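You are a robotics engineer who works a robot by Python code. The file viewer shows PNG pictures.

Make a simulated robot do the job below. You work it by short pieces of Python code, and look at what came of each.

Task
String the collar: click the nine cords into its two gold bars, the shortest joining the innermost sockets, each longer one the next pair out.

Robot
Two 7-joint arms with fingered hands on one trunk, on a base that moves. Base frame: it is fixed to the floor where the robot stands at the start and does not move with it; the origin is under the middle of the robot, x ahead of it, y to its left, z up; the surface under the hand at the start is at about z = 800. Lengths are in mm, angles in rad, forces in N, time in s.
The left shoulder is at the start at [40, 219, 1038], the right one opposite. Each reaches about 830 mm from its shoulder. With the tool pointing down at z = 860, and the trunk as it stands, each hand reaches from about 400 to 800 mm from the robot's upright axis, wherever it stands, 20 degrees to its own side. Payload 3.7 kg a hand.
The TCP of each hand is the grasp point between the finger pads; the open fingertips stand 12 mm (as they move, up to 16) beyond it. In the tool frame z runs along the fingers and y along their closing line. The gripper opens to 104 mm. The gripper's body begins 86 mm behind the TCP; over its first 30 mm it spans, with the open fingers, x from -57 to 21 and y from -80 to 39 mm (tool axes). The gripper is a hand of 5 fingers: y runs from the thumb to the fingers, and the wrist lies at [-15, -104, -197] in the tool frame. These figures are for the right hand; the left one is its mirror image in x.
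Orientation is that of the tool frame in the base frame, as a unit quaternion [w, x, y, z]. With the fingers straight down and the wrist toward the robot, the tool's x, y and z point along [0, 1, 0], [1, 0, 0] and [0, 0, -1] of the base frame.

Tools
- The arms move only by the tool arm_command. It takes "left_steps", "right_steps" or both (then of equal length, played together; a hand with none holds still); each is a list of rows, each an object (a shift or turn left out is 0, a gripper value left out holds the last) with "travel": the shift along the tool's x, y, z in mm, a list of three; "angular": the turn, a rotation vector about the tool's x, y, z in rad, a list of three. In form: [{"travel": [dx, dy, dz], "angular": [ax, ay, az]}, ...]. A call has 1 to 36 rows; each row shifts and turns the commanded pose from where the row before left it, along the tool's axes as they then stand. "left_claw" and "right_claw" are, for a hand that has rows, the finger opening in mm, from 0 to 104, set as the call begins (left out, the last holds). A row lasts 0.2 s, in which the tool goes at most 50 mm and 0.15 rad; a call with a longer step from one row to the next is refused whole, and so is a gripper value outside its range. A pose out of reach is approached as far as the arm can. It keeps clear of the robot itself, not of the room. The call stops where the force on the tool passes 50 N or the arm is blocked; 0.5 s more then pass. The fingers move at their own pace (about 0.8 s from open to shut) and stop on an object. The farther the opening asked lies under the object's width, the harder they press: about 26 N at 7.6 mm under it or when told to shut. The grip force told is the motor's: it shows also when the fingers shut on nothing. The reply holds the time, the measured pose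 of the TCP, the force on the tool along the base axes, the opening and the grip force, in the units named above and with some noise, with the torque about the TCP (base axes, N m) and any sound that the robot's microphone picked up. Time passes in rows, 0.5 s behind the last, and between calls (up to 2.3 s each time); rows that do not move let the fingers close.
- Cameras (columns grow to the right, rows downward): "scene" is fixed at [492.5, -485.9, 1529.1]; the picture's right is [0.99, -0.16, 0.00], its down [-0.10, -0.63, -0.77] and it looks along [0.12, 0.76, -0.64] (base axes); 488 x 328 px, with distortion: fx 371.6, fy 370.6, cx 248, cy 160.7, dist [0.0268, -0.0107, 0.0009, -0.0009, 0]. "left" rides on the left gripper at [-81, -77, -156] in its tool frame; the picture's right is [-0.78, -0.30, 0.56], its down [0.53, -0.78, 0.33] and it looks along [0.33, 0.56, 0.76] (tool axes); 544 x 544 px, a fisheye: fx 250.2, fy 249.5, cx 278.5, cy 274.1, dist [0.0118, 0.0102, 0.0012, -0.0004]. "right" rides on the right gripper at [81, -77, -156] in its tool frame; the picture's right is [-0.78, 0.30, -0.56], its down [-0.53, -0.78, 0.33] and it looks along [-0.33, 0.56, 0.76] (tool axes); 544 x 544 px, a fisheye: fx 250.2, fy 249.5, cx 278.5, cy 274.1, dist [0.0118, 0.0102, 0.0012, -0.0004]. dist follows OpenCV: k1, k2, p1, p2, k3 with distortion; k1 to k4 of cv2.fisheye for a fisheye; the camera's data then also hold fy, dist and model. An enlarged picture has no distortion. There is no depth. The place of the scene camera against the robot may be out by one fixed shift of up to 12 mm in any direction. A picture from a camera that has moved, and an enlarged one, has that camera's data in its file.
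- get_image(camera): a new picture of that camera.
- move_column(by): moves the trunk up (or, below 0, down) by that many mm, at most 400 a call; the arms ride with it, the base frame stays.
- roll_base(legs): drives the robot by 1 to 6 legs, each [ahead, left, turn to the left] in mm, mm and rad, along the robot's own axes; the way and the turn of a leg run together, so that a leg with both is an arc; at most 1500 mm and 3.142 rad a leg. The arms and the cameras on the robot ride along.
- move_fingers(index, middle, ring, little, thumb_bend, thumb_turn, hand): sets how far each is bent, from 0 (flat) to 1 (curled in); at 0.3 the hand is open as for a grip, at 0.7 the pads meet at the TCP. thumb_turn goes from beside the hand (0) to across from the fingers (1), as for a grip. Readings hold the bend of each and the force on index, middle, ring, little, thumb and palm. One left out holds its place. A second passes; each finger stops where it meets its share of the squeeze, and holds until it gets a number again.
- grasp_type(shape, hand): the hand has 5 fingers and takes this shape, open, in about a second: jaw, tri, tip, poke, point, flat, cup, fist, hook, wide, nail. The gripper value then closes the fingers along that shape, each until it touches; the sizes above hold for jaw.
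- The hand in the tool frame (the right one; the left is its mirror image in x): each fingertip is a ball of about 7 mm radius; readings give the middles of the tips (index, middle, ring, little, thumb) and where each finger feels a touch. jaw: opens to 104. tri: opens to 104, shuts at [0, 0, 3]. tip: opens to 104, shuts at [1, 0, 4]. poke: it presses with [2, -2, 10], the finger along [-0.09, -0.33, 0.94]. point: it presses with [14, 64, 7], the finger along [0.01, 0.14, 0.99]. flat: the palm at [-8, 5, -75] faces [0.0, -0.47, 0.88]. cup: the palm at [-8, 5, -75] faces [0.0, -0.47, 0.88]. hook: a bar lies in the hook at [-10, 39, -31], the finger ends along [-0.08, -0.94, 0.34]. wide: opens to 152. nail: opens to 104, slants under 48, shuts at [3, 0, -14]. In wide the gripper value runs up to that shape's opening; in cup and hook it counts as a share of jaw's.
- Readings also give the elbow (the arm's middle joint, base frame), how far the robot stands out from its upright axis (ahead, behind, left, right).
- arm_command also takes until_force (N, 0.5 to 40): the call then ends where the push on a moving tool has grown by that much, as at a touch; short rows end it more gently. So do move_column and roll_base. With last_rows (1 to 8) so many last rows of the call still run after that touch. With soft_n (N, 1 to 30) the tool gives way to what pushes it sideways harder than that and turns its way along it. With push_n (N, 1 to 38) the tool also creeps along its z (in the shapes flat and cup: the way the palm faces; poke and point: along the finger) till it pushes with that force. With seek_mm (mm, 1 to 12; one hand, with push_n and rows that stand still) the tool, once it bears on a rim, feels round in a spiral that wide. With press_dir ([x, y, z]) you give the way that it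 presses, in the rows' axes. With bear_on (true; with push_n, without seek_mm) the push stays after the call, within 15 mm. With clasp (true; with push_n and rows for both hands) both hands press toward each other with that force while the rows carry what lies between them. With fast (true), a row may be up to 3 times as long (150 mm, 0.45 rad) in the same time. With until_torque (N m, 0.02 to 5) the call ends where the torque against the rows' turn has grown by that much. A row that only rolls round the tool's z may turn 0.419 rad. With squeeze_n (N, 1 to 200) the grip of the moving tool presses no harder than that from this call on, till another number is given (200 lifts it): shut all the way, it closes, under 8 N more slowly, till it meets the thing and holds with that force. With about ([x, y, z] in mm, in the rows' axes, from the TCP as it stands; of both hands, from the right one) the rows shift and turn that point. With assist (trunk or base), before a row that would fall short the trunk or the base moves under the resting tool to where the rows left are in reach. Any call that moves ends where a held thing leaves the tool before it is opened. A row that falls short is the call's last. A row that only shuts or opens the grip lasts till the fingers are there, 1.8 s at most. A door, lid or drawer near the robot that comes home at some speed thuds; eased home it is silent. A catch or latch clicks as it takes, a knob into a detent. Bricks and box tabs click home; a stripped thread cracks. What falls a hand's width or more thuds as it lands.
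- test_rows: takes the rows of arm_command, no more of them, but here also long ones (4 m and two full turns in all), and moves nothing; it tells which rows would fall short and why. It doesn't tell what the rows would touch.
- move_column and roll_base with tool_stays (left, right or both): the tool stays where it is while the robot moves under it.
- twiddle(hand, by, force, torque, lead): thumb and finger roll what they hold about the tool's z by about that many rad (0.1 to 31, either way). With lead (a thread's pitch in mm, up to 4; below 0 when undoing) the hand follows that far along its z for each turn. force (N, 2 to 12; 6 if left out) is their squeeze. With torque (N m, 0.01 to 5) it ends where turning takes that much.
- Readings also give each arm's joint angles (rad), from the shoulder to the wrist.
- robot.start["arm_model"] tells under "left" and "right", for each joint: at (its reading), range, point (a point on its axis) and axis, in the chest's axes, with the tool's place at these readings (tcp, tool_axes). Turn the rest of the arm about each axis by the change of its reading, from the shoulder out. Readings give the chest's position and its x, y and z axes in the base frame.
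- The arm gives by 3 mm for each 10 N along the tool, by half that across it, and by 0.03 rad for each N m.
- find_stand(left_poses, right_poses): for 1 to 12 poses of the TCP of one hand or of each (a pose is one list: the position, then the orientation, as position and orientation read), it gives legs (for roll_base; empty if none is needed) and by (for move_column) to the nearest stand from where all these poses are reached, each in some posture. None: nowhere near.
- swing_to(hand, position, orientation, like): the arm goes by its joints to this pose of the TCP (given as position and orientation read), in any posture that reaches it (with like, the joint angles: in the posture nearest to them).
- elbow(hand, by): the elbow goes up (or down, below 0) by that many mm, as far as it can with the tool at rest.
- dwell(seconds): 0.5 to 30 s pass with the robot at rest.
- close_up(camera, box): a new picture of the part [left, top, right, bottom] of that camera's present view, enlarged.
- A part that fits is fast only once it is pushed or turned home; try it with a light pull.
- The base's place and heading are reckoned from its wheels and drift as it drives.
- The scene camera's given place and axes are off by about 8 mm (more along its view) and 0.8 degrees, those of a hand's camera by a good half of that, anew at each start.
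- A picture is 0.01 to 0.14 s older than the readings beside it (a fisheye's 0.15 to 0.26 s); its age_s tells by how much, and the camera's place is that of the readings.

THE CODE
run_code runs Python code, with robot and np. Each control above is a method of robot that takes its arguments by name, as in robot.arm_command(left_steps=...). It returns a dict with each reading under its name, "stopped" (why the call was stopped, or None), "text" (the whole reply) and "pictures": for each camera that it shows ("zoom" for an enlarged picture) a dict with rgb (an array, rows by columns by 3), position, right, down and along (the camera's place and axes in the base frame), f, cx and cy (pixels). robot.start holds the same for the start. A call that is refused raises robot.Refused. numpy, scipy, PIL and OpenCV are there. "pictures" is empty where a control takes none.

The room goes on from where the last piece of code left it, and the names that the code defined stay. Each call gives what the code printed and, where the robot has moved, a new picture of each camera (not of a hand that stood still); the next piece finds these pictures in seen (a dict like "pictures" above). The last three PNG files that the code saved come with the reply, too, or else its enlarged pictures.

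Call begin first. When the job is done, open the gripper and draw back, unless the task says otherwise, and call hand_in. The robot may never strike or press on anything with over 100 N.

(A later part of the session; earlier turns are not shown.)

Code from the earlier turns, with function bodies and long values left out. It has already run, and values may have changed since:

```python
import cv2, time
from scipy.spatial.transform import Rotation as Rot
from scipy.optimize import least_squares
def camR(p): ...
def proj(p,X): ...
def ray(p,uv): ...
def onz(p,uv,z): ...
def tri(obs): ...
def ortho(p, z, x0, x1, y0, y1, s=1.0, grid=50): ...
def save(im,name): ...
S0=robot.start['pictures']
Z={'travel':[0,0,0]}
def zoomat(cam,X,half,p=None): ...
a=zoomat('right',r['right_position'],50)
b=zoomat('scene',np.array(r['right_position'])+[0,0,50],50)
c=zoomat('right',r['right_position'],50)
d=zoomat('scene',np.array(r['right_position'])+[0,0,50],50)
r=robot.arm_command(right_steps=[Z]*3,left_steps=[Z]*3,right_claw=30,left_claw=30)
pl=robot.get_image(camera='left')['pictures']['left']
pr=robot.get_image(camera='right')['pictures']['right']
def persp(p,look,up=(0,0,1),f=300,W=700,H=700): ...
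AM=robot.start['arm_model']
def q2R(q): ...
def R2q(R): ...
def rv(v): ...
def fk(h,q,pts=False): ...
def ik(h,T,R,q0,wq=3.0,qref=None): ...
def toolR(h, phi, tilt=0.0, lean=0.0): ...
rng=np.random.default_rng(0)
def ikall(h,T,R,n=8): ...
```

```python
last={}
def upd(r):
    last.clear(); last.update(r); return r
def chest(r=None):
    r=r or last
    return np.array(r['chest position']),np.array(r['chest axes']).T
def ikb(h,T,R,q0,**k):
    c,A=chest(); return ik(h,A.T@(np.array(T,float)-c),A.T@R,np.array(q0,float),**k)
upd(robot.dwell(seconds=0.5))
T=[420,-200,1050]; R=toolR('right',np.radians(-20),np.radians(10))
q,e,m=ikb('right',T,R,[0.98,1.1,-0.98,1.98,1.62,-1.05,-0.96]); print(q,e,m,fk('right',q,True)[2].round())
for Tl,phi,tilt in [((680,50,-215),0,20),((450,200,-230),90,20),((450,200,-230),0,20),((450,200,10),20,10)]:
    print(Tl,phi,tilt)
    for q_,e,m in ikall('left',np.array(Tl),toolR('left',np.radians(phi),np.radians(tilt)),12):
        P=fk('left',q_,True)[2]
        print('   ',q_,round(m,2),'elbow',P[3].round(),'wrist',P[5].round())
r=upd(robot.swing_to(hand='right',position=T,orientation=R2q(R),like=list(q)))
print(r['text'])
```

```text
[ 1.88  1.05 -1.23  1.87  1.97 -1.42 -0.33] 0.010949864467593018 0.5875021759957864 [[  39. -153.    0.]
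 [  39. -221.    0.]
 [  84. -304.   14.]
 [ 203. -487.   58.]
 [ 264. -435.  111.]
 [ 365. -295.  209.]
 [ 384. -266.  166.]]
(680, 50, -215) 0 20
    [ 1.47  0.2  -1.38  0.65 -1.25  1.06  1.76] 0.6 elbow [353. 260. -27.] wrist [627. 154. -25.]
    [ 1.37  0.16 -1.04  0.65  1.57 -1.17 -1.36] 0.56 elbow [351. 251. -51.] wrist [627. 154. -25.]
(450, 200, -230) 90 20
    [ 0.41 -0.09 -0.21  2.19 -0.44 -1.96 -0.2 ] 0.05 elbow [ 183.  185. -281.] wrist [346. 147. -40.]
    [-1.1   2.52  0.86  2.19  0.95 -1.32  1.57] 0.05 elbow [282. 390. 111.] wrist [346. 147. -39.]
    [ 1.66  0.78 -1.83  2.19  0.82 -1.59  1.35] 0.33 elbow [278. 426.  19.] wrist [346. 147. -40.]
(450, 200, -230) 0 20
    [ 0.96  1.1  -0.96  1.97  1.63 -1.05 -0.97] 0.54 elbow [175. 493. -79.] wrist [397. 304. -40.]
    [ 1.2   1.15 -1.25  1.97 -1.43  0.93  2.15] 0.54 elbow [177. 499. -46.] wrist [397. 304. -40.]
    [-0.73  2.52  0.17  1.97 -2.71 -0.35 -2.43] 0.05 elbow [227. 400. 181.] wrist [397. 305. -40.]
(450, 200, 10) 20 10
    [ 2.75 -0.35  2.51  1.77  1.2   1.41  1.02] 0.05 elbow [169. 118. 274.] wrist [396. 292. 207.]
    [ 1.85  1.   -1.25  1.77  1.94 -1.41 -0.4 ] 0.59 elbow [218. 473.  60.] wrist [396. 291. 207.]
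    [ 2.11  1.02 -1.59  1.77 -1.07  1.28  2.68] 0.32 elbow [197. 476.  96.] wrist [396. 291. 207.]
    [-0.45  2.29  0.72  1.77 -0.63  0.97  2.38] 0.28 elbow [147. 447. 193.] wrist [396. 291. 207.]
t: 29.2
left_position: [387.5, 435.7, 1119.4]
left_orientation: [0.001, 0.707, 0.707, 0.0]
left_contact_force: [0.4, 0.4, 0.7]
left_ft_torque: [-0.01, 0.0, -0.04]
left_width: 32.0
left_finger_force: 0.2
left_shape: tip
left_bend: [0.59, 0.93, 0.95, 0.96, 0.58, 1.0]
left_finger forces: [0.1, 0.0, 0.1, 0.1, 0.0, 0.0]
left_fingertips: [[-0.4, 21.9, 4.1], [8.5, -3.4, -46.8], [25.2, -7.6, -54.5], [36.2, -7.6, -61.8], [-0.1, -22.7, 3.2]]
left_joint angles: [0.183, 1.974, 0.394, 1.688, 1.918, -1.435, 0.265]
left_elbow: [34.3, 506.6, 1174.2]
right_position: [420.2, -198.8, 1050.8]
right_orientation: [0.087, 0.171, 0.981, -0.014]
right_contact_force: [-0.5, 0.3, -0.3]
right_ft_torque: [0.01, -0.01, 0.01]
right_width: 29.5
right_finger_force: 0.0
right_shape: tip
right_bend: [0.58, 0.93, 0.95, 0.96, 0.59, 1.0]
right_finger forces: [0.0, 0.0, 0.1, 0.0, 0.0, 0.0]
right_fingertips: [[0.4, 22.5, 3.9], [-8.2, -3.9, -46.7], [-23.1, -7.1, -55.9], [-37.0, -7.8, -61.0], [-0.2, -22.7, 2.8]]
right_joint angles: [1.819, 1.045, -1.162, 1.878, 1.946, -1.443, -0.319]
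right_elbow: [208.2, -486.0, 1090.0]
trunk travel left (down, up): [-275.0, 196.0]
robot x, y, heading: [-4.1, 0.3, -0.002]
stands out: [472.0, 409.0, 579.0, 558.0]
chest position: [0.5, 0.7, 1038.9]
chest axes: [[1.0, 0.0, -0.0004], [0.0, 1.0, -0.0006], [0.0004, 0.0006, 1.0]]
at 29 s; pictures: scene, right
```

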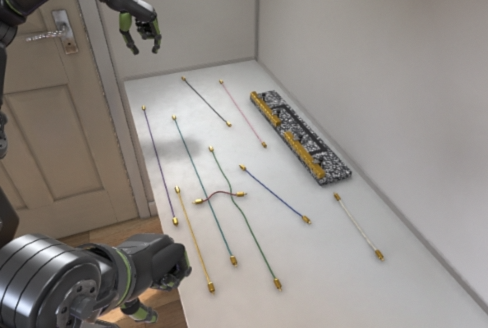

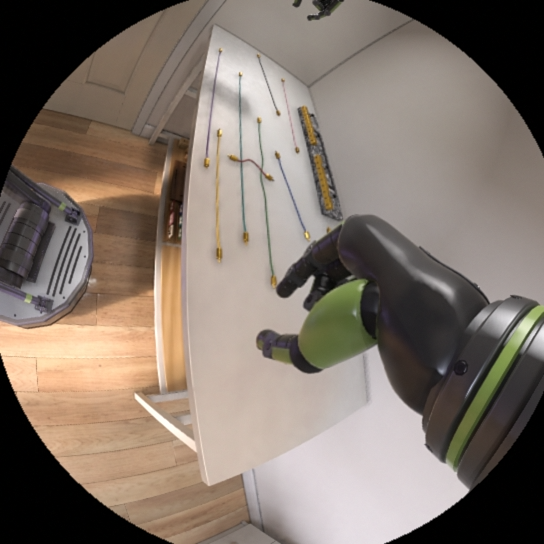

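```python
p=seen['right']; TH=np.radians(11.6); N=np.array([np.cos(TH),np.sin(TH),0]); TT=np.array([-np.sin(TH),np.cos(TH),0])
for nm,uv in dict(base=(93,250),shelf=(155,270),shelf2=(168,145),leg=(135,396),edge=(186,270),corner=(208,485),cornerL=(213,26)).items():
    for z in ([0,100,200,300] if nm in('base','shelf','shelf2','leg') else [805]):
        X=onz(p,uv,z); print(nm,z,X.round(),round(X@N),round(X@TT))
save(robot.close_up(camera='right',box=[20,120,240,420])['pictures']['zoom']['rgb'],'a.png')
```

```text
base 0 [226. 165.   0.] 255 116
base 100 [232. 131. 100.] 253 82
base 200 [238.  97. 200.] 252 47
base 300 [243.  63. 300.] 251 13
shelf 0 [549. 168.   0.] 572 55
shelf 100 [527. 134. 100.] 544 25
shelf 200 [506. 100. 200.] 516 -4
shelf 300 [484.  66. 300.] 488 -33
shelf2 0 [383. 961.   0.] 569 864
shelf2 100 [376. 860. 100.] 541 767
shelf2 200 [368. 760. 200.] 513 670
shelf2 300 [361. 659. 300.] 486 573
leg 0 [ 548. -438.    0.] 449 -539
leg 100 [ 527. -421.  100.] 431 -518
leg 200 [ 505. -404.  200.] 414 -497
leg 300 [ 484. -387.  300.] 396 -477
edge 805 [429. -89. 805.] 402 -174
corner 805 [ 505. -459.  805.] 402 -551
cornerL 805 [225. 885. 805.] 398 821
at 29 s; pictures: a.png
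```

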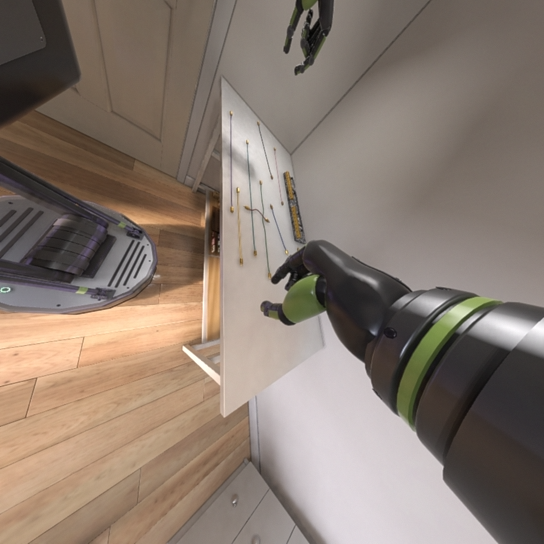

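```python
zz=robot.close_up(camera='right',box=[20,120,240,420])['pictures']['zoom']
print(zz['f'],zz['cx'],zz['cy'],zz['position'])
for uv in [(80,75),(66,5),(5,125)]:
    d=ray(zz,uv)
    for y in [-120,0,120]:
        print(uv,(zz['position']+d*(y-zz['position'][1])/d[1]).round())
T=[430,230,1060]; R=toolR('left',np.radians(60),np.radians(10))
q,e,m=ikb('left',T,R,[1.66,0.78,-1.83,2.19,0.82,-1.59,1.35]); print(q,e,m,fk('left',q,True)[2].round())
T=[520,200,1030]; R=toolR('left',np.radians(40),np.radians(10))
q,e,m=ikb('left',T,R,[1.66,0.78,-1.83,2.19,0.82,-1.59,1.35]); print(q,e,m,fk('left',q,True)[2].round())
```

```text
126.8 271.8 271.8 [ 293.5 -236.8 1188.5]
(80, 75) [ 231. -120. 1097.]
(80, 75) [ 167.    0. 1003.]
(80, 75) [103. 120. 910.]
(66, 5) [ 233. -120. 1121.]
(66, 5) [ 170.   -0. 1051.]
(66, 5) [108. 120. 982.]
(5, 125) [ 185. -120. 1027.]
(5, 125) [ 73.   0. 860.]
(5, 125) [-38. 120. 694.]
[ 2.08  1.07 -1.41  1.99  1.64 -1.49  0.4 ] 0.013072037469683833 0.5145545789843966 [[ 39. 148.   1.]
 [ 39. 217.   1.]
 [ 79. 300.  24.]
 [186. 485.  88.]
 [241. 423. 135.]
 [329. 265. 218.]
 [362. 255. 175.]]
[ 1.84  0.89 -1.34  1.65  1.68 -1.34 -0.11] 0.008281966583747682 0.6693740307254341 [[ 39. 148.   1.]
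 [ 39. 217.   1.]
 [ 97. 291.  17.]
 [245. 451.  64.]
 [316. 402. 107.]
 [437. 267. 188.]
 [464. 246. 145.]]
at 29 s; pictures: 041_zoom.png
```

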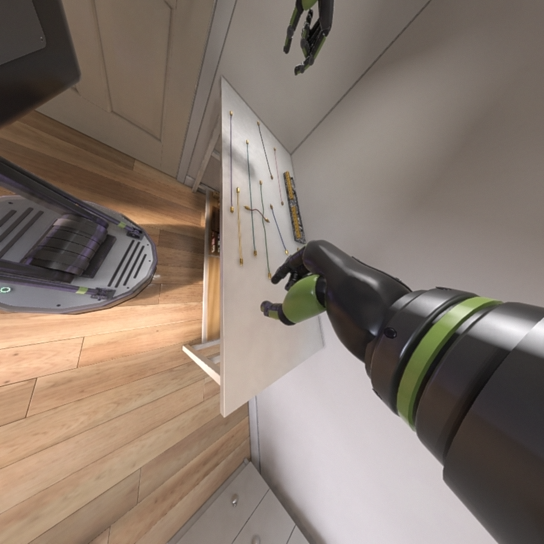

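```python
ps=S0['scene']
for tt_ in [770,830]:
    d=ray(ps,(45,37)); X=ps['position']+d*(tt_-ps['position']@TT)/(d@TT); print('handle',X@N,X@TT,X[2])
r=upd(robot.swing_to(hand='left',position=T,orientation=R2q(R),like=list(q)))
print(r['stopped'],r['left_position'],r['left_joint angles'],r['stands out'])
r=upd(robot.roll_base(legs=[[0,0,float(TH)+0.002],[100,190,0]]))
print(r['stopped'],r['robot x, y, heading'],r['stands out'])
```

```text
handle 192.10027723316662 769.9999999999999 1056.185707127409
handle 183.5068567813023 830.0 1035.0892605418449
None [519.6, 199.8, 1031.2] [1.857, 0.887, -1.34, 1.655, 1.688, -1.34, -0.103] [570.0, 409.0, 524.0, 558.0]
None [61.8, 208.7, 0.218] [570.0, 409.0, 524.0, 558.0]
at 37 s; pictures: scene, right, left
```

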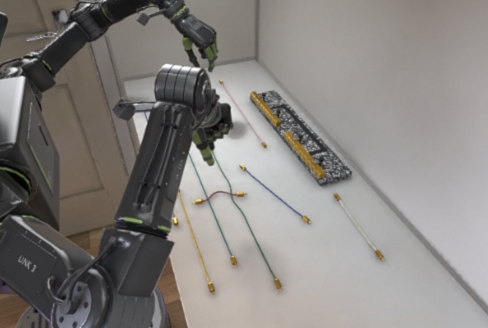

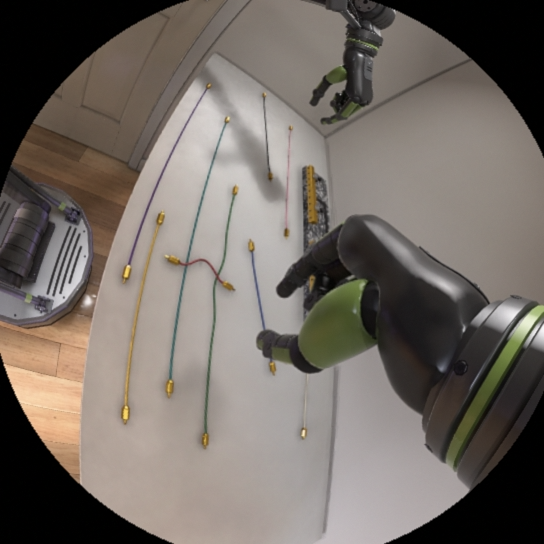

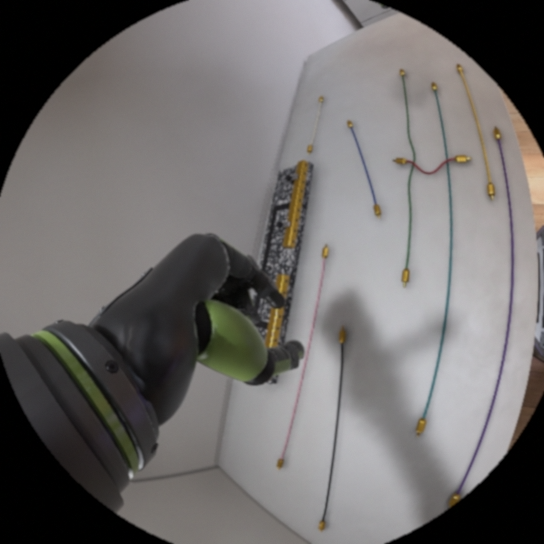

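```python
for uv in [(35,170),(75,255),(28,78)]:
  for tt_ in [90,190,290]:
    d=ray(ps,uv); X=ps['position']+d*(tt_-ps['position']@TT)/(d@TT); print(uv,round(X@N),round(X@TT),round(X[2]))
b=np.array(last['robot x, y, heading'][:2]+[0]); print(b@N,b@TT)
r=upd(robot.roll_base(legs=[[70,0,-0.012]]))
print(r['stopped'],r['robot x, y, heading'],r['stands out'],r['right_position'],r['left_position'])
```

```text
(35, 170) 190 90 1042
(35, 170) 160 190 969
(35, 170) 131 290 895
(75, 255) 186 90 766
(75, 255) 156 190 651
(75, 255) 126 290 536
(28, 78) 243 90 1231
(28, 78) 221 190 1187
(28, 78) 200 290 1142
102.50271256840229 192.01073906456247
None [130.4, 221.4, 0.206] [572.0, 409.0, 524.0, 557.0] [583.6, 111.3, 1049.2] [597.7, 525.9, 1027.3]
at 38 s; pictures: scene, right, left
```

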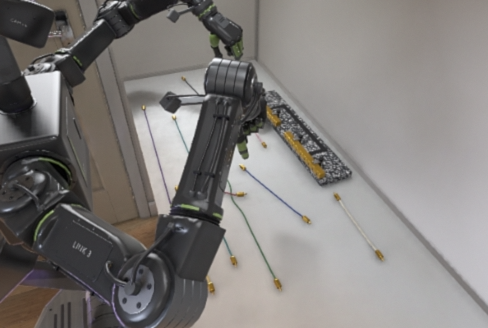

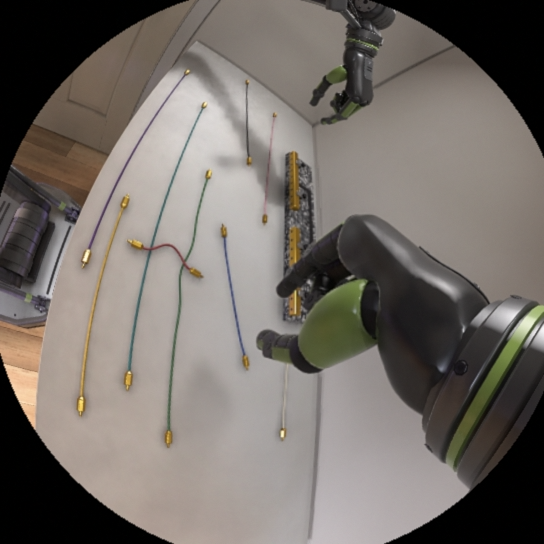

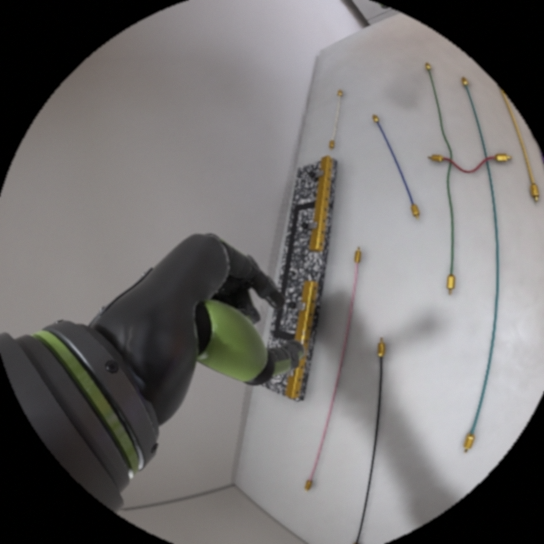

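```python
from scipy.spatial.transform import Slerp
RW=rv([0,0,TH])   # table frame -> base
def W2B(p): return RW@np.array(p,float)
def B2W(p): return RW.T@np.array(p,float)
def pose(h,r=None):
    r=r or last
    return B2W(r[h+'_position']),RW.T@q2R(r[h+'_orientation'])
def meanpose(h,n=4):
    Ps=[];Rs=[]
    for i in range(n):
        r=upd(robot.dwell(seconds=0.5)); P,R=pose(h,r); Ps.append(P); Rs.append(R)
    return np.mean(Ps,0),Rot.from_matrix(np.array(Rs)).mean().as_matrix()
def TR(h,phi,tilt=0,lean=0): return toolR(h,np.radians(phi),np.radians(tilt),np.radians(lean))
def rows_path(P0,R0,way):
    rows=[]
    for P1,R1 in way:
        rows.append({'travel':[float(v) for v in R0.T@(P1-P0)],'angular':[float(v) for v in Rot.from_matrix(R0.T@R1).as_rotvec()]})
        P0,R0=P1,R1
    return rows
def interp(P0,R0,P1,R1,step=25,astep=0.1,n=None):
    w=Rot.from_matrix(R1@R0.T).as_rotvec()
    if n is None: n=int(max(1,np.ceil(np.linalg.norm(P1-P0)/step),np.ceil(np.linalg.norm(w)/astep)))
    return [(P0+(P1-P0)*k/n,rv(w*k/n)@R0) for k in range(1,n+1)]
def brief(h,r=None):
    r=r or last; P,R=pose(h,r)
    snd=[l for l in r['text'].split('\n') if any(w in l.lower() for w in('sound','click','heard','thud','short','felt','sank'))]
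    return f"{h} P={P.round(1)} F={B2W(r[h+'_contact_force']).round(1)} w={r[h+'_width']} g={r[h+'_finger_force']} q={np.round(r[h+'_joint angles'],2)} stop={r['stopped']} {snd if snd else ''}"
def send(h,rows,claw=None,**kw):
    for i in range(0,len(rows),36):
        a={h+'_steps':rows[i:i+36]}
        if claw is not None: a[h+'_claw']=claw
        r=upd(robot.arm_command(**a,**kw))
        if r['stopped']: break
    return r
def go(h,P=None,R=None,step=25,astep=0.1,claw=None,test=True,via=None,**kw):
    P0,R0=pose(h); P=P0 if P is None else np.array(P,float); R=R0 if R is None else R
    way=[];a,b=P0,R0
    for Pv,Rv in (via or [])+[(P,R)]:
        Pv=np.array(Pv,float); way+=interp(a,b,Pv,Rv,step,astep); a,b=Pv,Rv
    rows=rows_path(P0,R0,way)
    return send(h,rows,claw,**kw)
def test(h,P,R):
    P0,R0=pose(h); rows=rows_path(P0,R0,interp(P0,R0,np.array(P,float),R,n=12))
    return robot.test_rows(**{h+'_steps':rows})['text']
print(pose('right'),pose('left'))
print(test('left',[640,480,1030],TR('left',40,10)))
print(test('right',[770,130,900],TR('right',0,20)))
r=go('left',[640,480,1030],TR('left',40,10)); print(brief('left'),r['stands out'])
r=go('right',[770,130,900],TR('right',0,20)); print(brief('right'))
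print(r.keys())
g=robot.get_image(camera='right'); print(g.keys(), g['text'])
```

```text
(array([ 594.06,   -8.32, 1049.2 ]), array([[-0.93,  0.34,  0.16],
       [ 0.33,  0.94, -0.05],
       [-0.17,  0.  , -0.99]])) (array([ 691.24,  394.97, 1027.3 ]), array([[ 0.75,  0.65,  0.13],
       [ 0.64, -0.76,  0.11],
       [ 0.17, -0.  , -0.98]]))
every row is in reach
left fingertips at the last pose, as now bent (base frame): [[546.0, 584.0, 1028.0], [526.0, 601.0, 1080.0], [533.0, 614.0, 1091.0], [538.0, 622.0, 1100.0], [511.0, 613.0, 1029.0]]
every row is in reach
right fingertips at the last pose, as now bent (base frame): [[723.0, 305.0, 897.0], [719.0, 278.0, 948.0], [731.0, 277.0, 961.0], [741.0, 278.0, 971.0], [732.0, 261.0, 898.0]]
left P=[ 638.8  479.2 1031.1] F=[ 0.5 -1.   0.4] w=32.0 g=0.1 q=[ 1.84  1.15 -1.26  1.77  1.78 -1.42 -0.24] stop=None  [520.0, 410.0, 571.0, 557.0]
right P=[766.3 130.8 900.8] F=[-0.5  0.8  0.5] w=29.5 g=0.0 q=[ 1.52  0.51 -1.3   1.32  1.72 -1.13 -0.92] stop=None 
dict_keys(['stopped', 'text', 't', 'left_position', 'left_orientation', 'left_contact_force', 'left_ft_torque', 'left_width', 'left_finger_force', 'left_shape', 'left_bend', 'left_finger forces', 'left_fingertips', 'left_joint angles', 'left_elbow', 'right_position', 'right_orientation', 'right_contact_force', 'right_ft_torque', 'right_width', 'right_finger_force', 'right_shape', 'right_bend', 'right_finger forces', 'right_fingertips', 'right_joint angles', 'right_elbow', "right joints allow a turn about the tool's z of", 'trunk travel left (down, up)', 'robot x, y, heading', 'stands out', 'chest position', 'chest axes', 'pictures'])
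dict_keys(['stopped', 'text', 'taken', 'pictures']) taken
at 42 s; pictures: scene, right, left
```

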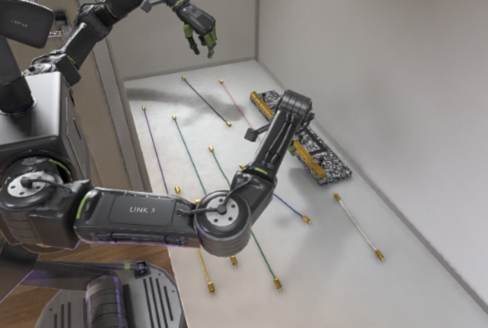

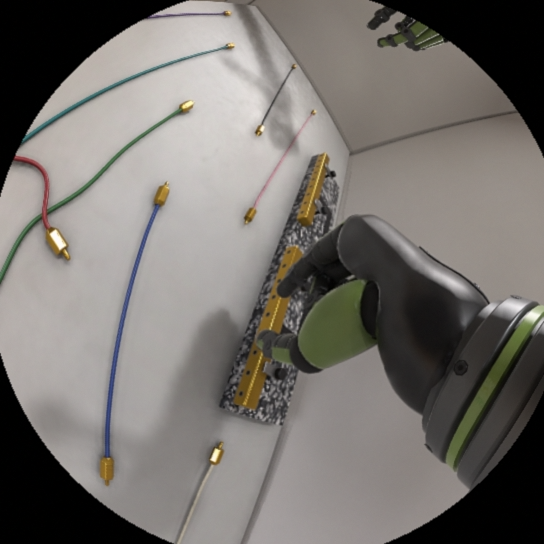

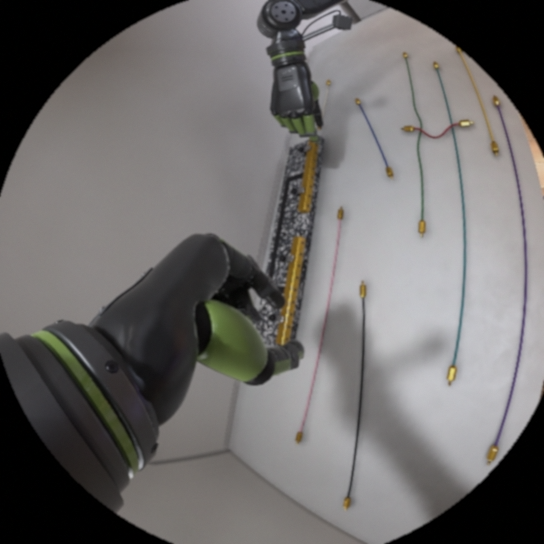

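```python
import pickle
def toW(p):
    p=dict(p)
    for k in('position','right','down','along'): p[k]=B2W(p[k])
    return p
# nominal mount, from many readings
MN={}
def nominal(h):
    sg=1 if h=='right' else -1
    c=np.array([81.*sg,-77,-156]); a=np.array([-0.3335*sg,0.556,0.762]); rt=np.array([-0.777,0.297*sg,-0.556*sg])
    return c,a,rt
for h in('left','right'):
    P,R=pose(h,robot.start); p=toW(robot.start['pictures'][h])
    MN[h]=(R.T@(p['position']-P),R.T@camR(p).T); print(h,MN[h])
    P,R=pose(h); p=toW(robot.get_image(camera=h)['pictures'][h]); print(R.T@(p['position']-P),R.T@camR(p).T)
    p=toW(robot.get_image(camera=h)['pictures'][h]); print(R.T@(p['position']-P),R.T@camR(p).T)
t0=time.time()
p=toW(robot.get_image(camera='right')['pictures']['right'])
a=zoomat('right',[832,230,830],60,p); b=zoomat('right',[832,100,830],60,p); c=zoomat('right',[832,420,830],50,p)
print(time.time()-t0,a['f'],a['position'],b['position'])
save(np.hstack([a['rgb'],b['rgb'],c['rgb']]),'a.png')
```

```text
left (array([ -81.12,  -79.18, -157.  ]), array([[-0.78,  0.53,  0.33],
       [-0.3 , -0.78,  0.55],
       [ 0.56,  0.33,  0.76]]))
[ -82.33  -77.7  -157.  ] [[-0.78  0.54  0.33]
 [-0.3  -0.78  0.56]
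 [ 0.56  0.33  0.76]]
[ -82.33  -77.7  -157.  ] [[-0.78  0.54  0.33]
 [-0.3  -0.78  0.56]
 [ 0.56  0.33  0.76]]
right (array([  79.66,  -77.74, -155.01]), array([[-0.78, -0.53, -0.33],
       [ 0.29, -0.78,  0.56],
       [-0.56,  0.33,  0.76]]))
[  82.42  -77.57 -154.16] [[-0.78 -0.54 -0.33]
 [ 0.3  -0.78  0.56]
 [-0.56  0.33  0.76]]
[  82.42  -77.57 -154.16] [[-0.78 -0.54 -0.33]
 [ 0.3  -0.78  0.56]
 [-0.56  0.33  0.76]]
2.6847150325775146 1082.0 [ 612.9  180.3 1018.2] [ 612.9  180.3 1018.2]
at 42 s; pictures: a.png
```

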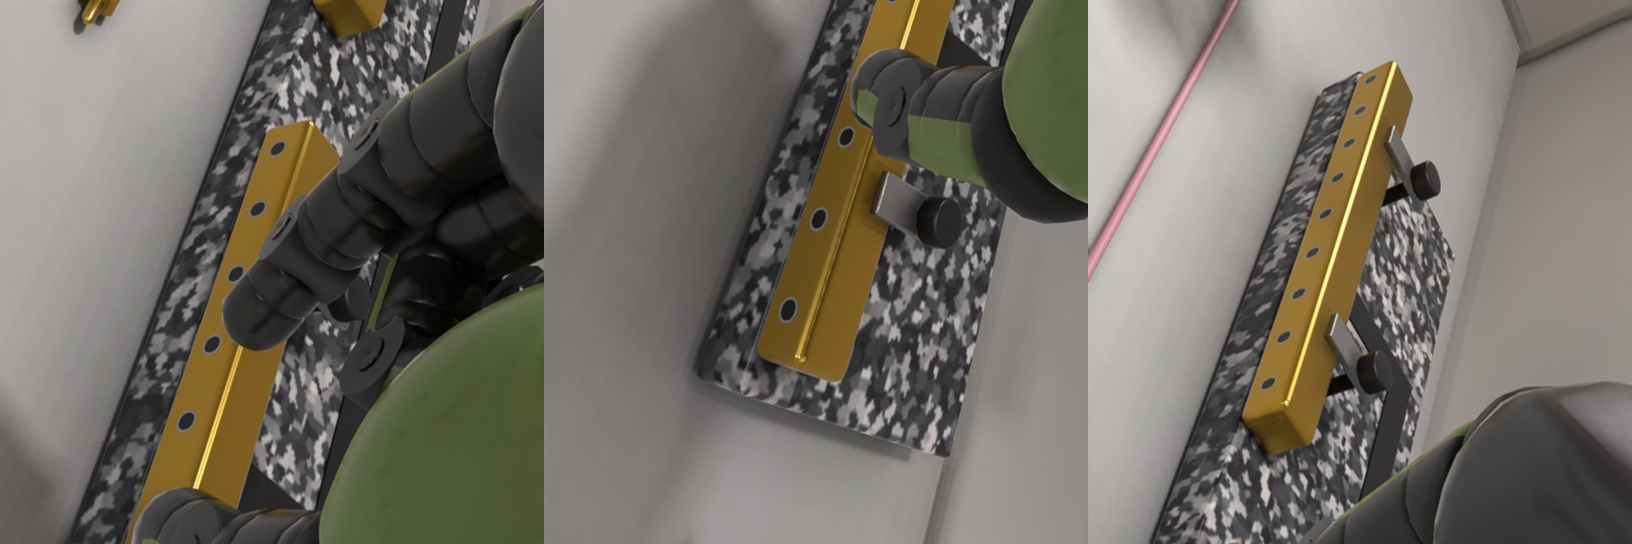

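```python
for i in range(8):
    r=upd(robot.dwell(seconds=0.5)); P,R=pose('right'); p=toW(robot.get_image(camera='right')['pictures']['right'])
    c,A=chest(); T_,R_=fk('right',np.array(r['right_joint angles']))
    print(r['t'],P,Rot.from_matrix(R@TR('right',0,20).T).as_rotvec()*1000,p['position'],R.T@(p['position']-P),(p['along']*1000).round(1),B2W(c+A@T_))
```

```text
42.7 [766.49 130.95 900.8 ] [-5.69  2.16  3.96] [ 636.77   53.55 1018.2 ] [  82.51  -77.55 -154.2 ] [ 571.3  555.5 -604.3] [765.03 129.17 900.36]
43.2 [766.47 130.85 900.8 ] [-5.69  2.16  3.96] [ 636.77   53.55 1018.2 ] [  82.49  -77.45 -154.19] [ 571.3  555.4 -604.4] [765.34 128.06 900.34]
43.7 [766.47 130.85 900.8 ] [-5.69  2.16  3.96] [ 636.75   53.45 1018.2 ] [  82.51  -77.55 -154.2 ] [ 571.3  555.3 -604.4] [765.34 128.06 900.34]
44.2 [766.47 130.85 900.8 ] [-5.69  2.16  3.96] [ 636.75   53.45 1018.2 ] [  82.51  -77.55 -154.2 ] [ 571.3  555.4 -604.4] [765.34 128.06 900.34]
44.8 [766.47 130.85 900.8 ] [-5.69  2.16  3.96] [ 636.77   53.55 1018.2 ] [  82.49  -77.45 -154.19] [ 571.2  555.4 -604.4] [765.03 129.17 900.36]
45.3 [766.49 130.95 900.8 ] [-5.69  2.16  3.96] [ 636.77   53.55 1018.2 ] [  82.51  -77.55 -154.2 ] [ 571.2  555.4 -604.4] [765.03 129.17 900.36]
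45.8 [766.49 130.95 900.8 ] [-5.69  2.16  3.96] [ 636.77   53.55 1018.2 ] [  82.51  -77.55 -154.2 ] [ 571.2  555.4 -604.4] [765.03 129.17 900.36]
46.3 [766.47 130.85 900.8 ] [-5.69  2.16  3.96] [ 636.77   53.55 1018.2 ] [  82.49  -77.45 -154.19] [ 571.3  555.4 -604.4] [765.34 128.06 900.34]
at 46 s; pictures: scene
```

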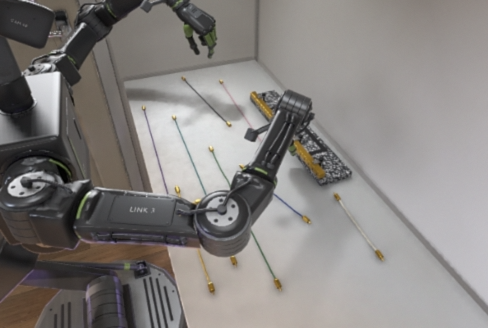

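```python
from scipy import ndimage as ndi
def goldness(im):
    f=im.astype(float)+4; return (f[...,0]*0.6+f[...,1]*0.4-f[...,2])/(f.max(-1)+10)
def sockets_px(im):
    g=ndi.gaussian_filter(goldness(im),0.8); m=g<0.3
    lab,n=ndi.label(m); out=[]; gray=im.mean(-1)
    for i,s in enumerate(ndi.find_objects(lab)):
        b=lab[s]==i+1; A=b.sum()
        if A<40 or A>3000: continue
        if s[0].start<2 or s[1].start<2 or s[0].stop>im.shape[0]-2 or s[1].stop>im.shape[1]-2: continue
        yy,xx=np.nonzero(b); C=np.cov(np.array([xx,yy])); ev=np.linalg.eigvalsh(C)
        if ev[0]<=0: continue
        fill=A/(4*np.pi*np.sqrt(ev[0]*ev[1]))
        if fill<0.955 or ev[1]/ev[0]>9: continue
        cx,cy=xx.mean()+s[1].start,yy.mean()+s[0].start
        if gray[int(round(cy)),int(round(cx))]>85: continue
        out.append((cx,cy,2*np.sqrt(ev[1]),2*np.sqrt(ev[0])))
    return out
def camnom(h):
    P,R=pose(h); c,Rc=MN[h]; p=dict(robot.start['pictures'][h]); p['position']=P+R@c
    M=R@Rc; p['right'],p['down'],p['along']=M.T; return p
def zW(h,X,half): return toW(zoomat(h,X,half,camnom(h)))
CAL={'right':[],'left':[]}
def calview(h,targets,half=60):
    P,R=pose(h); rec=dict(P=P,R=R,z=[],q=last[h+'_joint angles'])
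    for X in targets:
        z=zW(h,X,half); z['det']=sockets_px(z['rgb']); rec['z'].append(z)
    CAL[h].append(rec); return [len(z['det']) for z in rec['z']]
tg=[[835,110,830],[835,220,830],[835,420,830]]
print(calview('right',tg))
for P,phi,tilt,lean in [((730,150,880),0,20,0),((740,60,890),10,30,0),((740,250,890),-20,25,0),((760,150,900),-45,15,0),((720,300,900),0,30,15),((720,100,920),25,25,-10),((770,200,880),-10,40,0),((700,330,890),-50,20,10),((700,150,960),-70,10,0),((780,330,880),0,25,0)]:
    tx=test('right',P,TR('right',phi,tilt,lean))
    if not tx.startswith('every'): print('skip',P,tx[:200]); continue
    go('right',P,TR('right',phi,tilt,lean)); upd(robot.dwell(seconds=0.5))
    Pm,Rm=pose('right'); print(Pm-P,Rot.from_matrix(Rm@TR('right',phi,tilt,lean).T).as_rotvec()*1000,last['stopped'],last['right_joint angles'],calview('right',tg))
im=[]
for rec in CAL['right'][1:5]:
    z=rec['z'][1]; a=z['rgb'].copy()
    for d in z['det']: cv2.circle(a,(int(d[0]),int(d[1])),2,(255,0,0),-1)
    im.append(a)
save(np.vstack([np.hstack(im[:2]),np.hstack(im[2:])]),'a.png')
```

```text
[4, 4, 10]
[ 0.9  -1.43 -0.7 ] [ 1.95 -0.59  5.3 ] None [1.501, 0.562, -1.358, 1.515, 1.658, -1.031, -0.778] [3, 1, 9]
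[ 1.04  2.16 -1.3 ] [ 4.9  -5.31 -7.15] None [1.405, 0.789, -1.227, 1.567, 1.784, -1.047, -1.222] [2, 4, 9]
[-3.76  0.68  0.2 ] [-4.68  5.24 -2.34] None [1.574, 0.276, -1.438, 1.517, 1.154, -1.059, -0.037] [5, 3, 8]
[ 2.38 -0.75 -0.4 ] [2.06 3.85 8.17] None [1.569, 0.447, -1.386, 1.517, 1.154, -1.19, 0.239] [2, 5, 9]
[ 0.24  0.51 -0.3 ] [-0.41 -2.52 -2.83] None [1.433, 0.342, -1.363, 1.583, 1.257, -0.71, -0.389] [6, 4, 7]
[-1.48  1.7  -0.4 ] [ 0.43  2.86 -2.71] None [1.557, 0.613, -1.285, 1.468, 1.838, -1.312, -1.332] [5, 5, 2]
[ 1.16 -3.04  2.6 ] [ 1.56 -4.57  0.61] None [1.463, 0.454, -1.424, 1.628, 0.984, -0.878, -0.312] [5, 4, 9]
[ 0.75  2.38 -1.7 ] [-1.94  5.08 -0.55] None [1.417, -0.019, -1.335, 1.527, 0.6, -1.428, 0.688] [6, 4, 6]
[-1.36 -1.96  0.5 ] [ 1.01 -3.2   2.44] None [1.503, 0.361, -1.087, 1.721, 0.941, -1.731, 0.735] [6, 7, 9]
[ 2.69 -0.25 -0.4 ] [-7.15 -2.68 -4.91] None [1.426, -0.037, -1.176, 0.969, 1.304, -1.052, -0.791] [7, 5, 7]
at 72 s; pictures: scene, right, a.png
```

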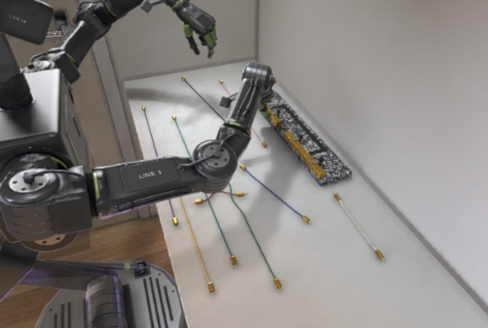

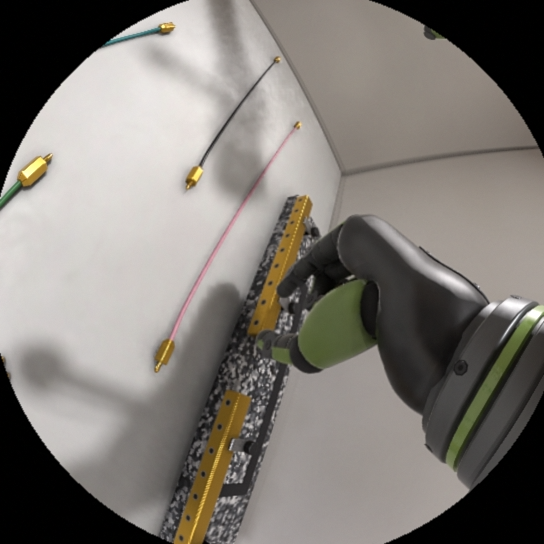

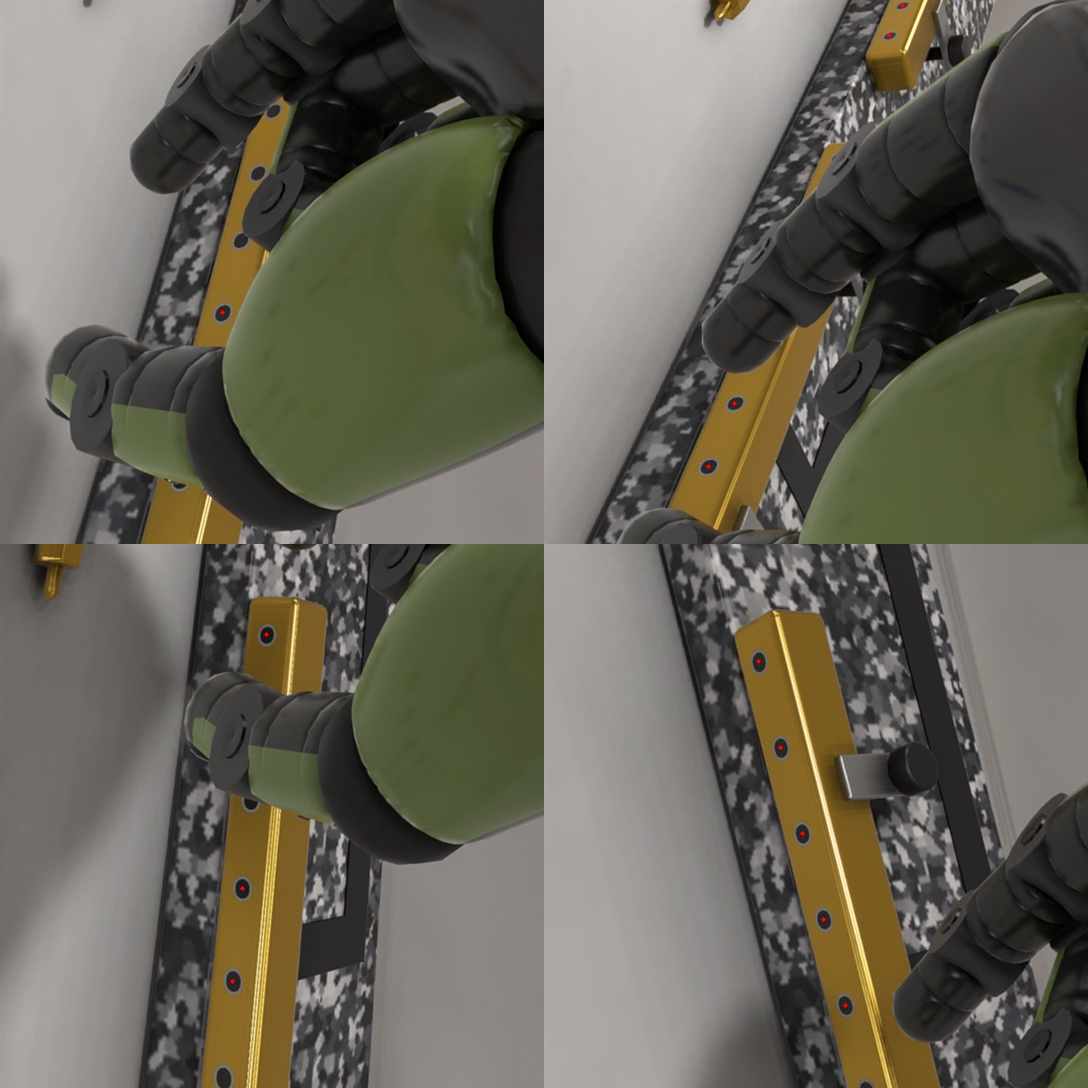

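```python
for rec in CAL['right']:
    pts=[]
    for z in rec['z']:
        for d in z['det']:
            rr=ray(z,d[:2]); 
            pts.append(onz(z,d[:2],828))
    pts=np.array(pts); pts=pts[np.argsort(pts[:,1])]
    print(' '.join(f"({a:.0f},{b:.0f})" for a,b,c in pts))
```

```text
(829,78) (828,102) (827,126) (825,174) (825,174) (824,198) (822,246) (820,270) (820,270) (817,353) (816,377) (815,401) (814,425) (813,449) (812,473) (810,497) (809,521) (808,545)
(829,79) (828,102) (827,126) (824,198) (817,353) (815,377) (815,401) (814,425) (813,449) (811,473) (810,497) (809,521) (808,545)
(827,129) (827,129) (826,153) (826,153) (818,357) (818,357) (817,380) (817,381) (816,405) (815,429) (814,453) (813,476) (812,501) (811,525) (810,549)
(833,74) (832,98) (831,122) (830,145) (829,169) (829,169) (828,193) (825,265) (821,348) (820,371) (819,395) (818,419) (817,443) (816,467) (815,491) (814,515)
(830,148) (830,172) (829,172) (828,196) (828,220) (827,244) (826,268) (822,352) (821,376) (820,400) (819,424) (818,448) (817,472) (816,496) (815,521) (814,545)
(831,95) (830,119) (828,143) (827,167) (827,167) (826,191) (826,191) (825,215) (825,215) (824,239) (818,370) (817,394) (816,418) (815,442) (814,465) (812,489) (811,513)
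(826,77) (825,100) (825,100) (824,124) (824,124) (821,195) (821,195) (820,218) (820,219) (820,219) (819,242) (819,242)
(829,75) (828,99) (827,123) (826,147) (825,170) (825,170) (824,194) (823,218) (822,242) (817,349) (816,373) (815,397) (814,420) (813,444) (812,468) (811,492) (810,516) (809,540)
(842,66) (841,90) (840,114) (840,114) (839,138) (839,138) (838,162) (838,162) (837,186) (837,187) (830,368) (829,392) (828,417) (826,441) (825,465) (824,490)
(835,75) (833,122) (833,122) (832,146) (832,146) (832,169) (832,169) (831,193) (831,193) (830,217) (830,217) (829,240) (828,264) (824,347) (823,371) (822,395) (822,419) (821,442) (820,466) (819,490) (818,514) (817,538)
(827,117) (826,141) (825,165) (825,165) (824,189) (824,189) (823,213) (823,213) (822,237) (822,238) (821,261) (821,262) (818,345) (817,369) (816,393) (815,418) (814,442) (813,466) (812,490)
at 72 s; pictures: none, as the robot has not moved
```

```python
def sock_line(b):
    # b: n,t,z,yaw,slope,pitch,gap ; index 0..17 from right outermost to left outermost
    s=np.r_[-(b[6]/2+b[5]*np.arange(8,-1,-1)),b[6]/2+b[5]*np.arange(9)]
    u=np.array([-np.sin(b[3]),np.cos(b[3]),b[4]]); return b[:3]+s[:,None]*u
B0=np.array([822,308,828,0.045,0,24,84.])
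def assoc(recs,b,dz=0):
    S=sock_line(b); O=[]
    for k,rec in enumerate(recs):
        for z in rec['z']:
            for d in z['det']:
                X=onz(z,d[:2],b[2]); e=(S-X); i=np.argmin(np.abs(e[:,1]))
                if abs(e[i,0])<20 and abs(e[i,1])<11.5: O.append((k,i,(d[0]-z['cx'])/z['f'],(d[1]-z['cy'])/z['f']))
    return np.array(O)
OB=assoc(CAL['right'],B0)
def campose(rec,h,src,x):
    if src=='cam':
        z=rec['z'][0]; c=z['position']; M=camR(z).T; M=Rot.from_matrix(M).as_matrix()
    else:
        c=rec['P']+rec['R']@MN[h][0]; M=rec['R']@Rot.from_matrix(MN[h][1]).as_matrix()
    return c+M@x[:3],M@rv(x[3:6])
def fitcal(h,recs,OB,src,per=None):
    def f(x):
        S=sock_line(x[6:13]); out=[]
        for k,rec in enumerate(recs):
            o=OB[OB[:,0]==k]; c,M=campose(rec,h,src,x)
            if per:
                e=x[13+6*k:19+6*k]; c=c+e[:3]+np.cross(e[3:],c-rec['P']) if per[2] else c+e[:3]; M=rv(e[3:])@M
                out.append(np.r_[e[:3]/per[0],e[3:]/per[1]]*0.08)
            Xc=(S[o[:,1].astype(int)]-c)@M
            out.append(((Xc[:,:2]/Xc[:,2:]-o[:,2:])*Xc[:,2:]).ravel())
        return np.concatenate(out)
    x0=np.r_[np.zeros(6),B0,np.zeros(6*len(recs) if per else 0)]
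    s=least_squares(f,x0,x_scale='jac',loss='soft_l1',f_scale=0.5 if per else 2); return s
for src in('cam','tcp'):
    s=fitcal('right',CAL['right'],OB,src); print(src,s.x[:3],s.x[3:6]*1000,np.round(s.x[6:],4).tolist(),s.fun.std())
    s=fitcal('right',CAL['right'],OB,src,(1,0.004,src=='tcp')); print(src,s.x[:3],s.x[3:6]*1000,np.round(s.x[6:13],4).tolist(),s.fun.std())
    print(s.x[13:].reshape(-1,6)*[1,1,1,1e3,1e3,1e3])
```

```text
cam [0.39 7.05 3.24] [-2.01 -1.34  3.27] [818.3611, 297.0923, 831.9691, 0.0417, 0.0028, 23.0266, 80.4467] 0.7121905940023742
cam [-0.33  6.09  2.75] [-2.9   2.76  0.99] [817.5815, 297.3778, 833.0633, 0.0409, 0.0019, 23.0051, 80.0751] 0.04005076103518453
[[-0.15  0.03 -0.25  0.36  1.2  -0.66]
 [ 0.33 -0.54  0.31 -0.32 -1.91 -1.95]
 [-0.36 -0.46  0.02 -0.81  0.8   1.08]
 [-1.02 -0.1   0.58  0.01  0.43  0.07]
 [ 0.37 -0.4  -0.49  0.48  0.47  0.63]
 [-0.19 -0.07  0.79  1.83 -2.57  0.13]
 [ 0.    0.62 -0.21 -0.57  0.58  0.58]
 [ 0.68  0.66  0.21  0.39 -2.01 -0.64]
 [-0.07 -0.49 -0.49  0.57  2.36 -1.65]
 [ 0.21  0.96 -0.24  0.68 -0.12  0.88]
 [ 0.19 -0.19 -0.22 -0.48  0.14  1.35]]
tcp [-2.61  3.62  2.82] [-5.07  2.75 -7.21] [817.5663, 298.1925, 831.4158, 0.0443, -0.0027, 23.0561, 80.1112] 0.6608005670464808
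tcp [-2.59  4.39  2.91] [-2.51  3.66 -5.72] [817.3335, 298.0693, 831.9948, 0.0451, -0.0003, 22.9905, 80.0206] 0.04108809184409915
[[ 0.13  0.02 -1.41  0.12  1.14 -0.53]
 [ 0.41  1.41 -0.07 -0.3  -0.26 -2.09]
 [-1.02 -0.32  0.56 -1.11  0.1   1.3 ]
 [-0.06  0.03 -0.03  1.71  0.17 -0.36]
 [-0.03 -0.47  0.68  1.26 -0.56 -3.2 ]
 [ 0.57 -0.47  0.11 -0.34 -0.77  1.26]
 [ 0.1  -0.71  0.74 -2.14 -1.45  1.23]
 [ 0.69  0.4  -0.26  1.58 -0.29 -1.19]
 [-0.61 -0.61  0.8  -2.3  -0.98  0.95]
 [ 0.19  0.63 -0.77 -0.06  1.07  1.17]
 [-0.39  0.12 -0.37  1.17  0.54  1.33]]
at 72 s; pictures: none, as the robot has not moved
```

```python
r=go('right',[640,0,960],TR('right',-10,20),via=[([720,250,950],TR('right',-10,20))]); print(brief('right'))
tg=[[810,480,832],[815,380,832],[823,190,832]]
mx=0
for P,phi,tilt,lean in [((740,400,920),20,20,0),((730,430,880),0,20,0),((740,470,890),-5,30,0),((740,330,890),20,25,0),((750,430,900),45,15,0),((720,280,900),0,30,-15),((720,400,920),-20,25,10),((765,380,880),10,40,0),((700,260,890),50,20,-10),((700,430,960),70,10,0),((780,260,880),0,25,0),((780,380,870),0,25,0)]:
    tx=test('left',P,TR('left',phi,tilt,lean))
    if not tx.startswith('every'): print('skip',P,tx[:200]); continue
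    go('left',P,TR('left',phi,tilt,lean)); upd(robot.dwell(seconds=0.5))
    Pm,Rm=pose('left'); print(Pm-P,last['stopped'],last['left_joint angles'],last['stands out'][2],calview('left',tg))
    if last['stands out'][2]>590: break
z=CAL['left'][-1]['z']; save(np.hstack([a['rgb'] for a in z]),'a.png')
```

```text
right P=[640.7   0.3 959.3] F=[ 0.2  0.3 -0.3] w=29.5 g=0.0 q=[ 1.33  1.   -0.88  1.94  1.67 -1.35 -0.61] stop=None 
[-0.96 -2.89  1.  ] None [1.6, 0.901, -1.379, 1.607, 1.667, -1.059, -0.644] 526.0 [5, 5, 9]
[0.65 2.82 0.1 ] None [1.461, 0.937, -1.297, 1.457, 1.929, -1.171, -1.246] 534.0 [5, 3, 8]
[-0.23  0.76  0.9 ] None [1.398, 1.023, -1.229, 1.449, 1.976, -1.131, -1.515] 549.0 [5, 4, 9]
[-0.49 -2.72 -0.6 ] None [1.525, 0.787, -1.396, 1.717, 1.389, -0.965, -0.408] 500.0 [5, 3, 9]
[-0.41  1.59  0.4 ] None [1.562, 0.913, -1.382, 1.63, 1.384, -1.091, -0.124] 529.0 [3, 5, 9]
[-1.18 -0.84  0.5 ] None [1.363, 0.836, -1.255, 1.744, 1.731, -0.752, -0.909] 515.0 [5, 5, 7]
[-1.47  0.09 -1.3 ] None [1.527, 0.84, -1.239, 1.47, 1.89, -1.374, -1.473] 516.0 [7, 6, 1]
[ 2.73  1.21 -2.3 ] None [1.384, 0.922, -1.321, 1.726, 1.367, -0.78, -0.822] 532.0 [5, 5, 9]
[-0.03 -0.04  4.6 ] None [1.384, 0.616, -1.265, 1.993, 0.768, -1.312, 0.565] 456.0 [6, 4, 7]
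[-0.49 -0.69 -1.8 ] None [1.482, 0.901, -1.082, 1.838, 1.171, -1.496, 0.431] 533.0 [7, 6, 9]
[1.87 0.61 0.7 ] None [1.34, 0.489, -1.098, 1.347, 1.501, -1.138, -0.97] 430.0 [6, 5, 9]
[-0.59 -1.08 -0.3 ] None [1.258, 0.709, -0.99, 1.353, 1.632, -1.208, -1.21] 490.0 [5, 3, 9]
at 104 s; pictures: scene, right, left, a.png
```

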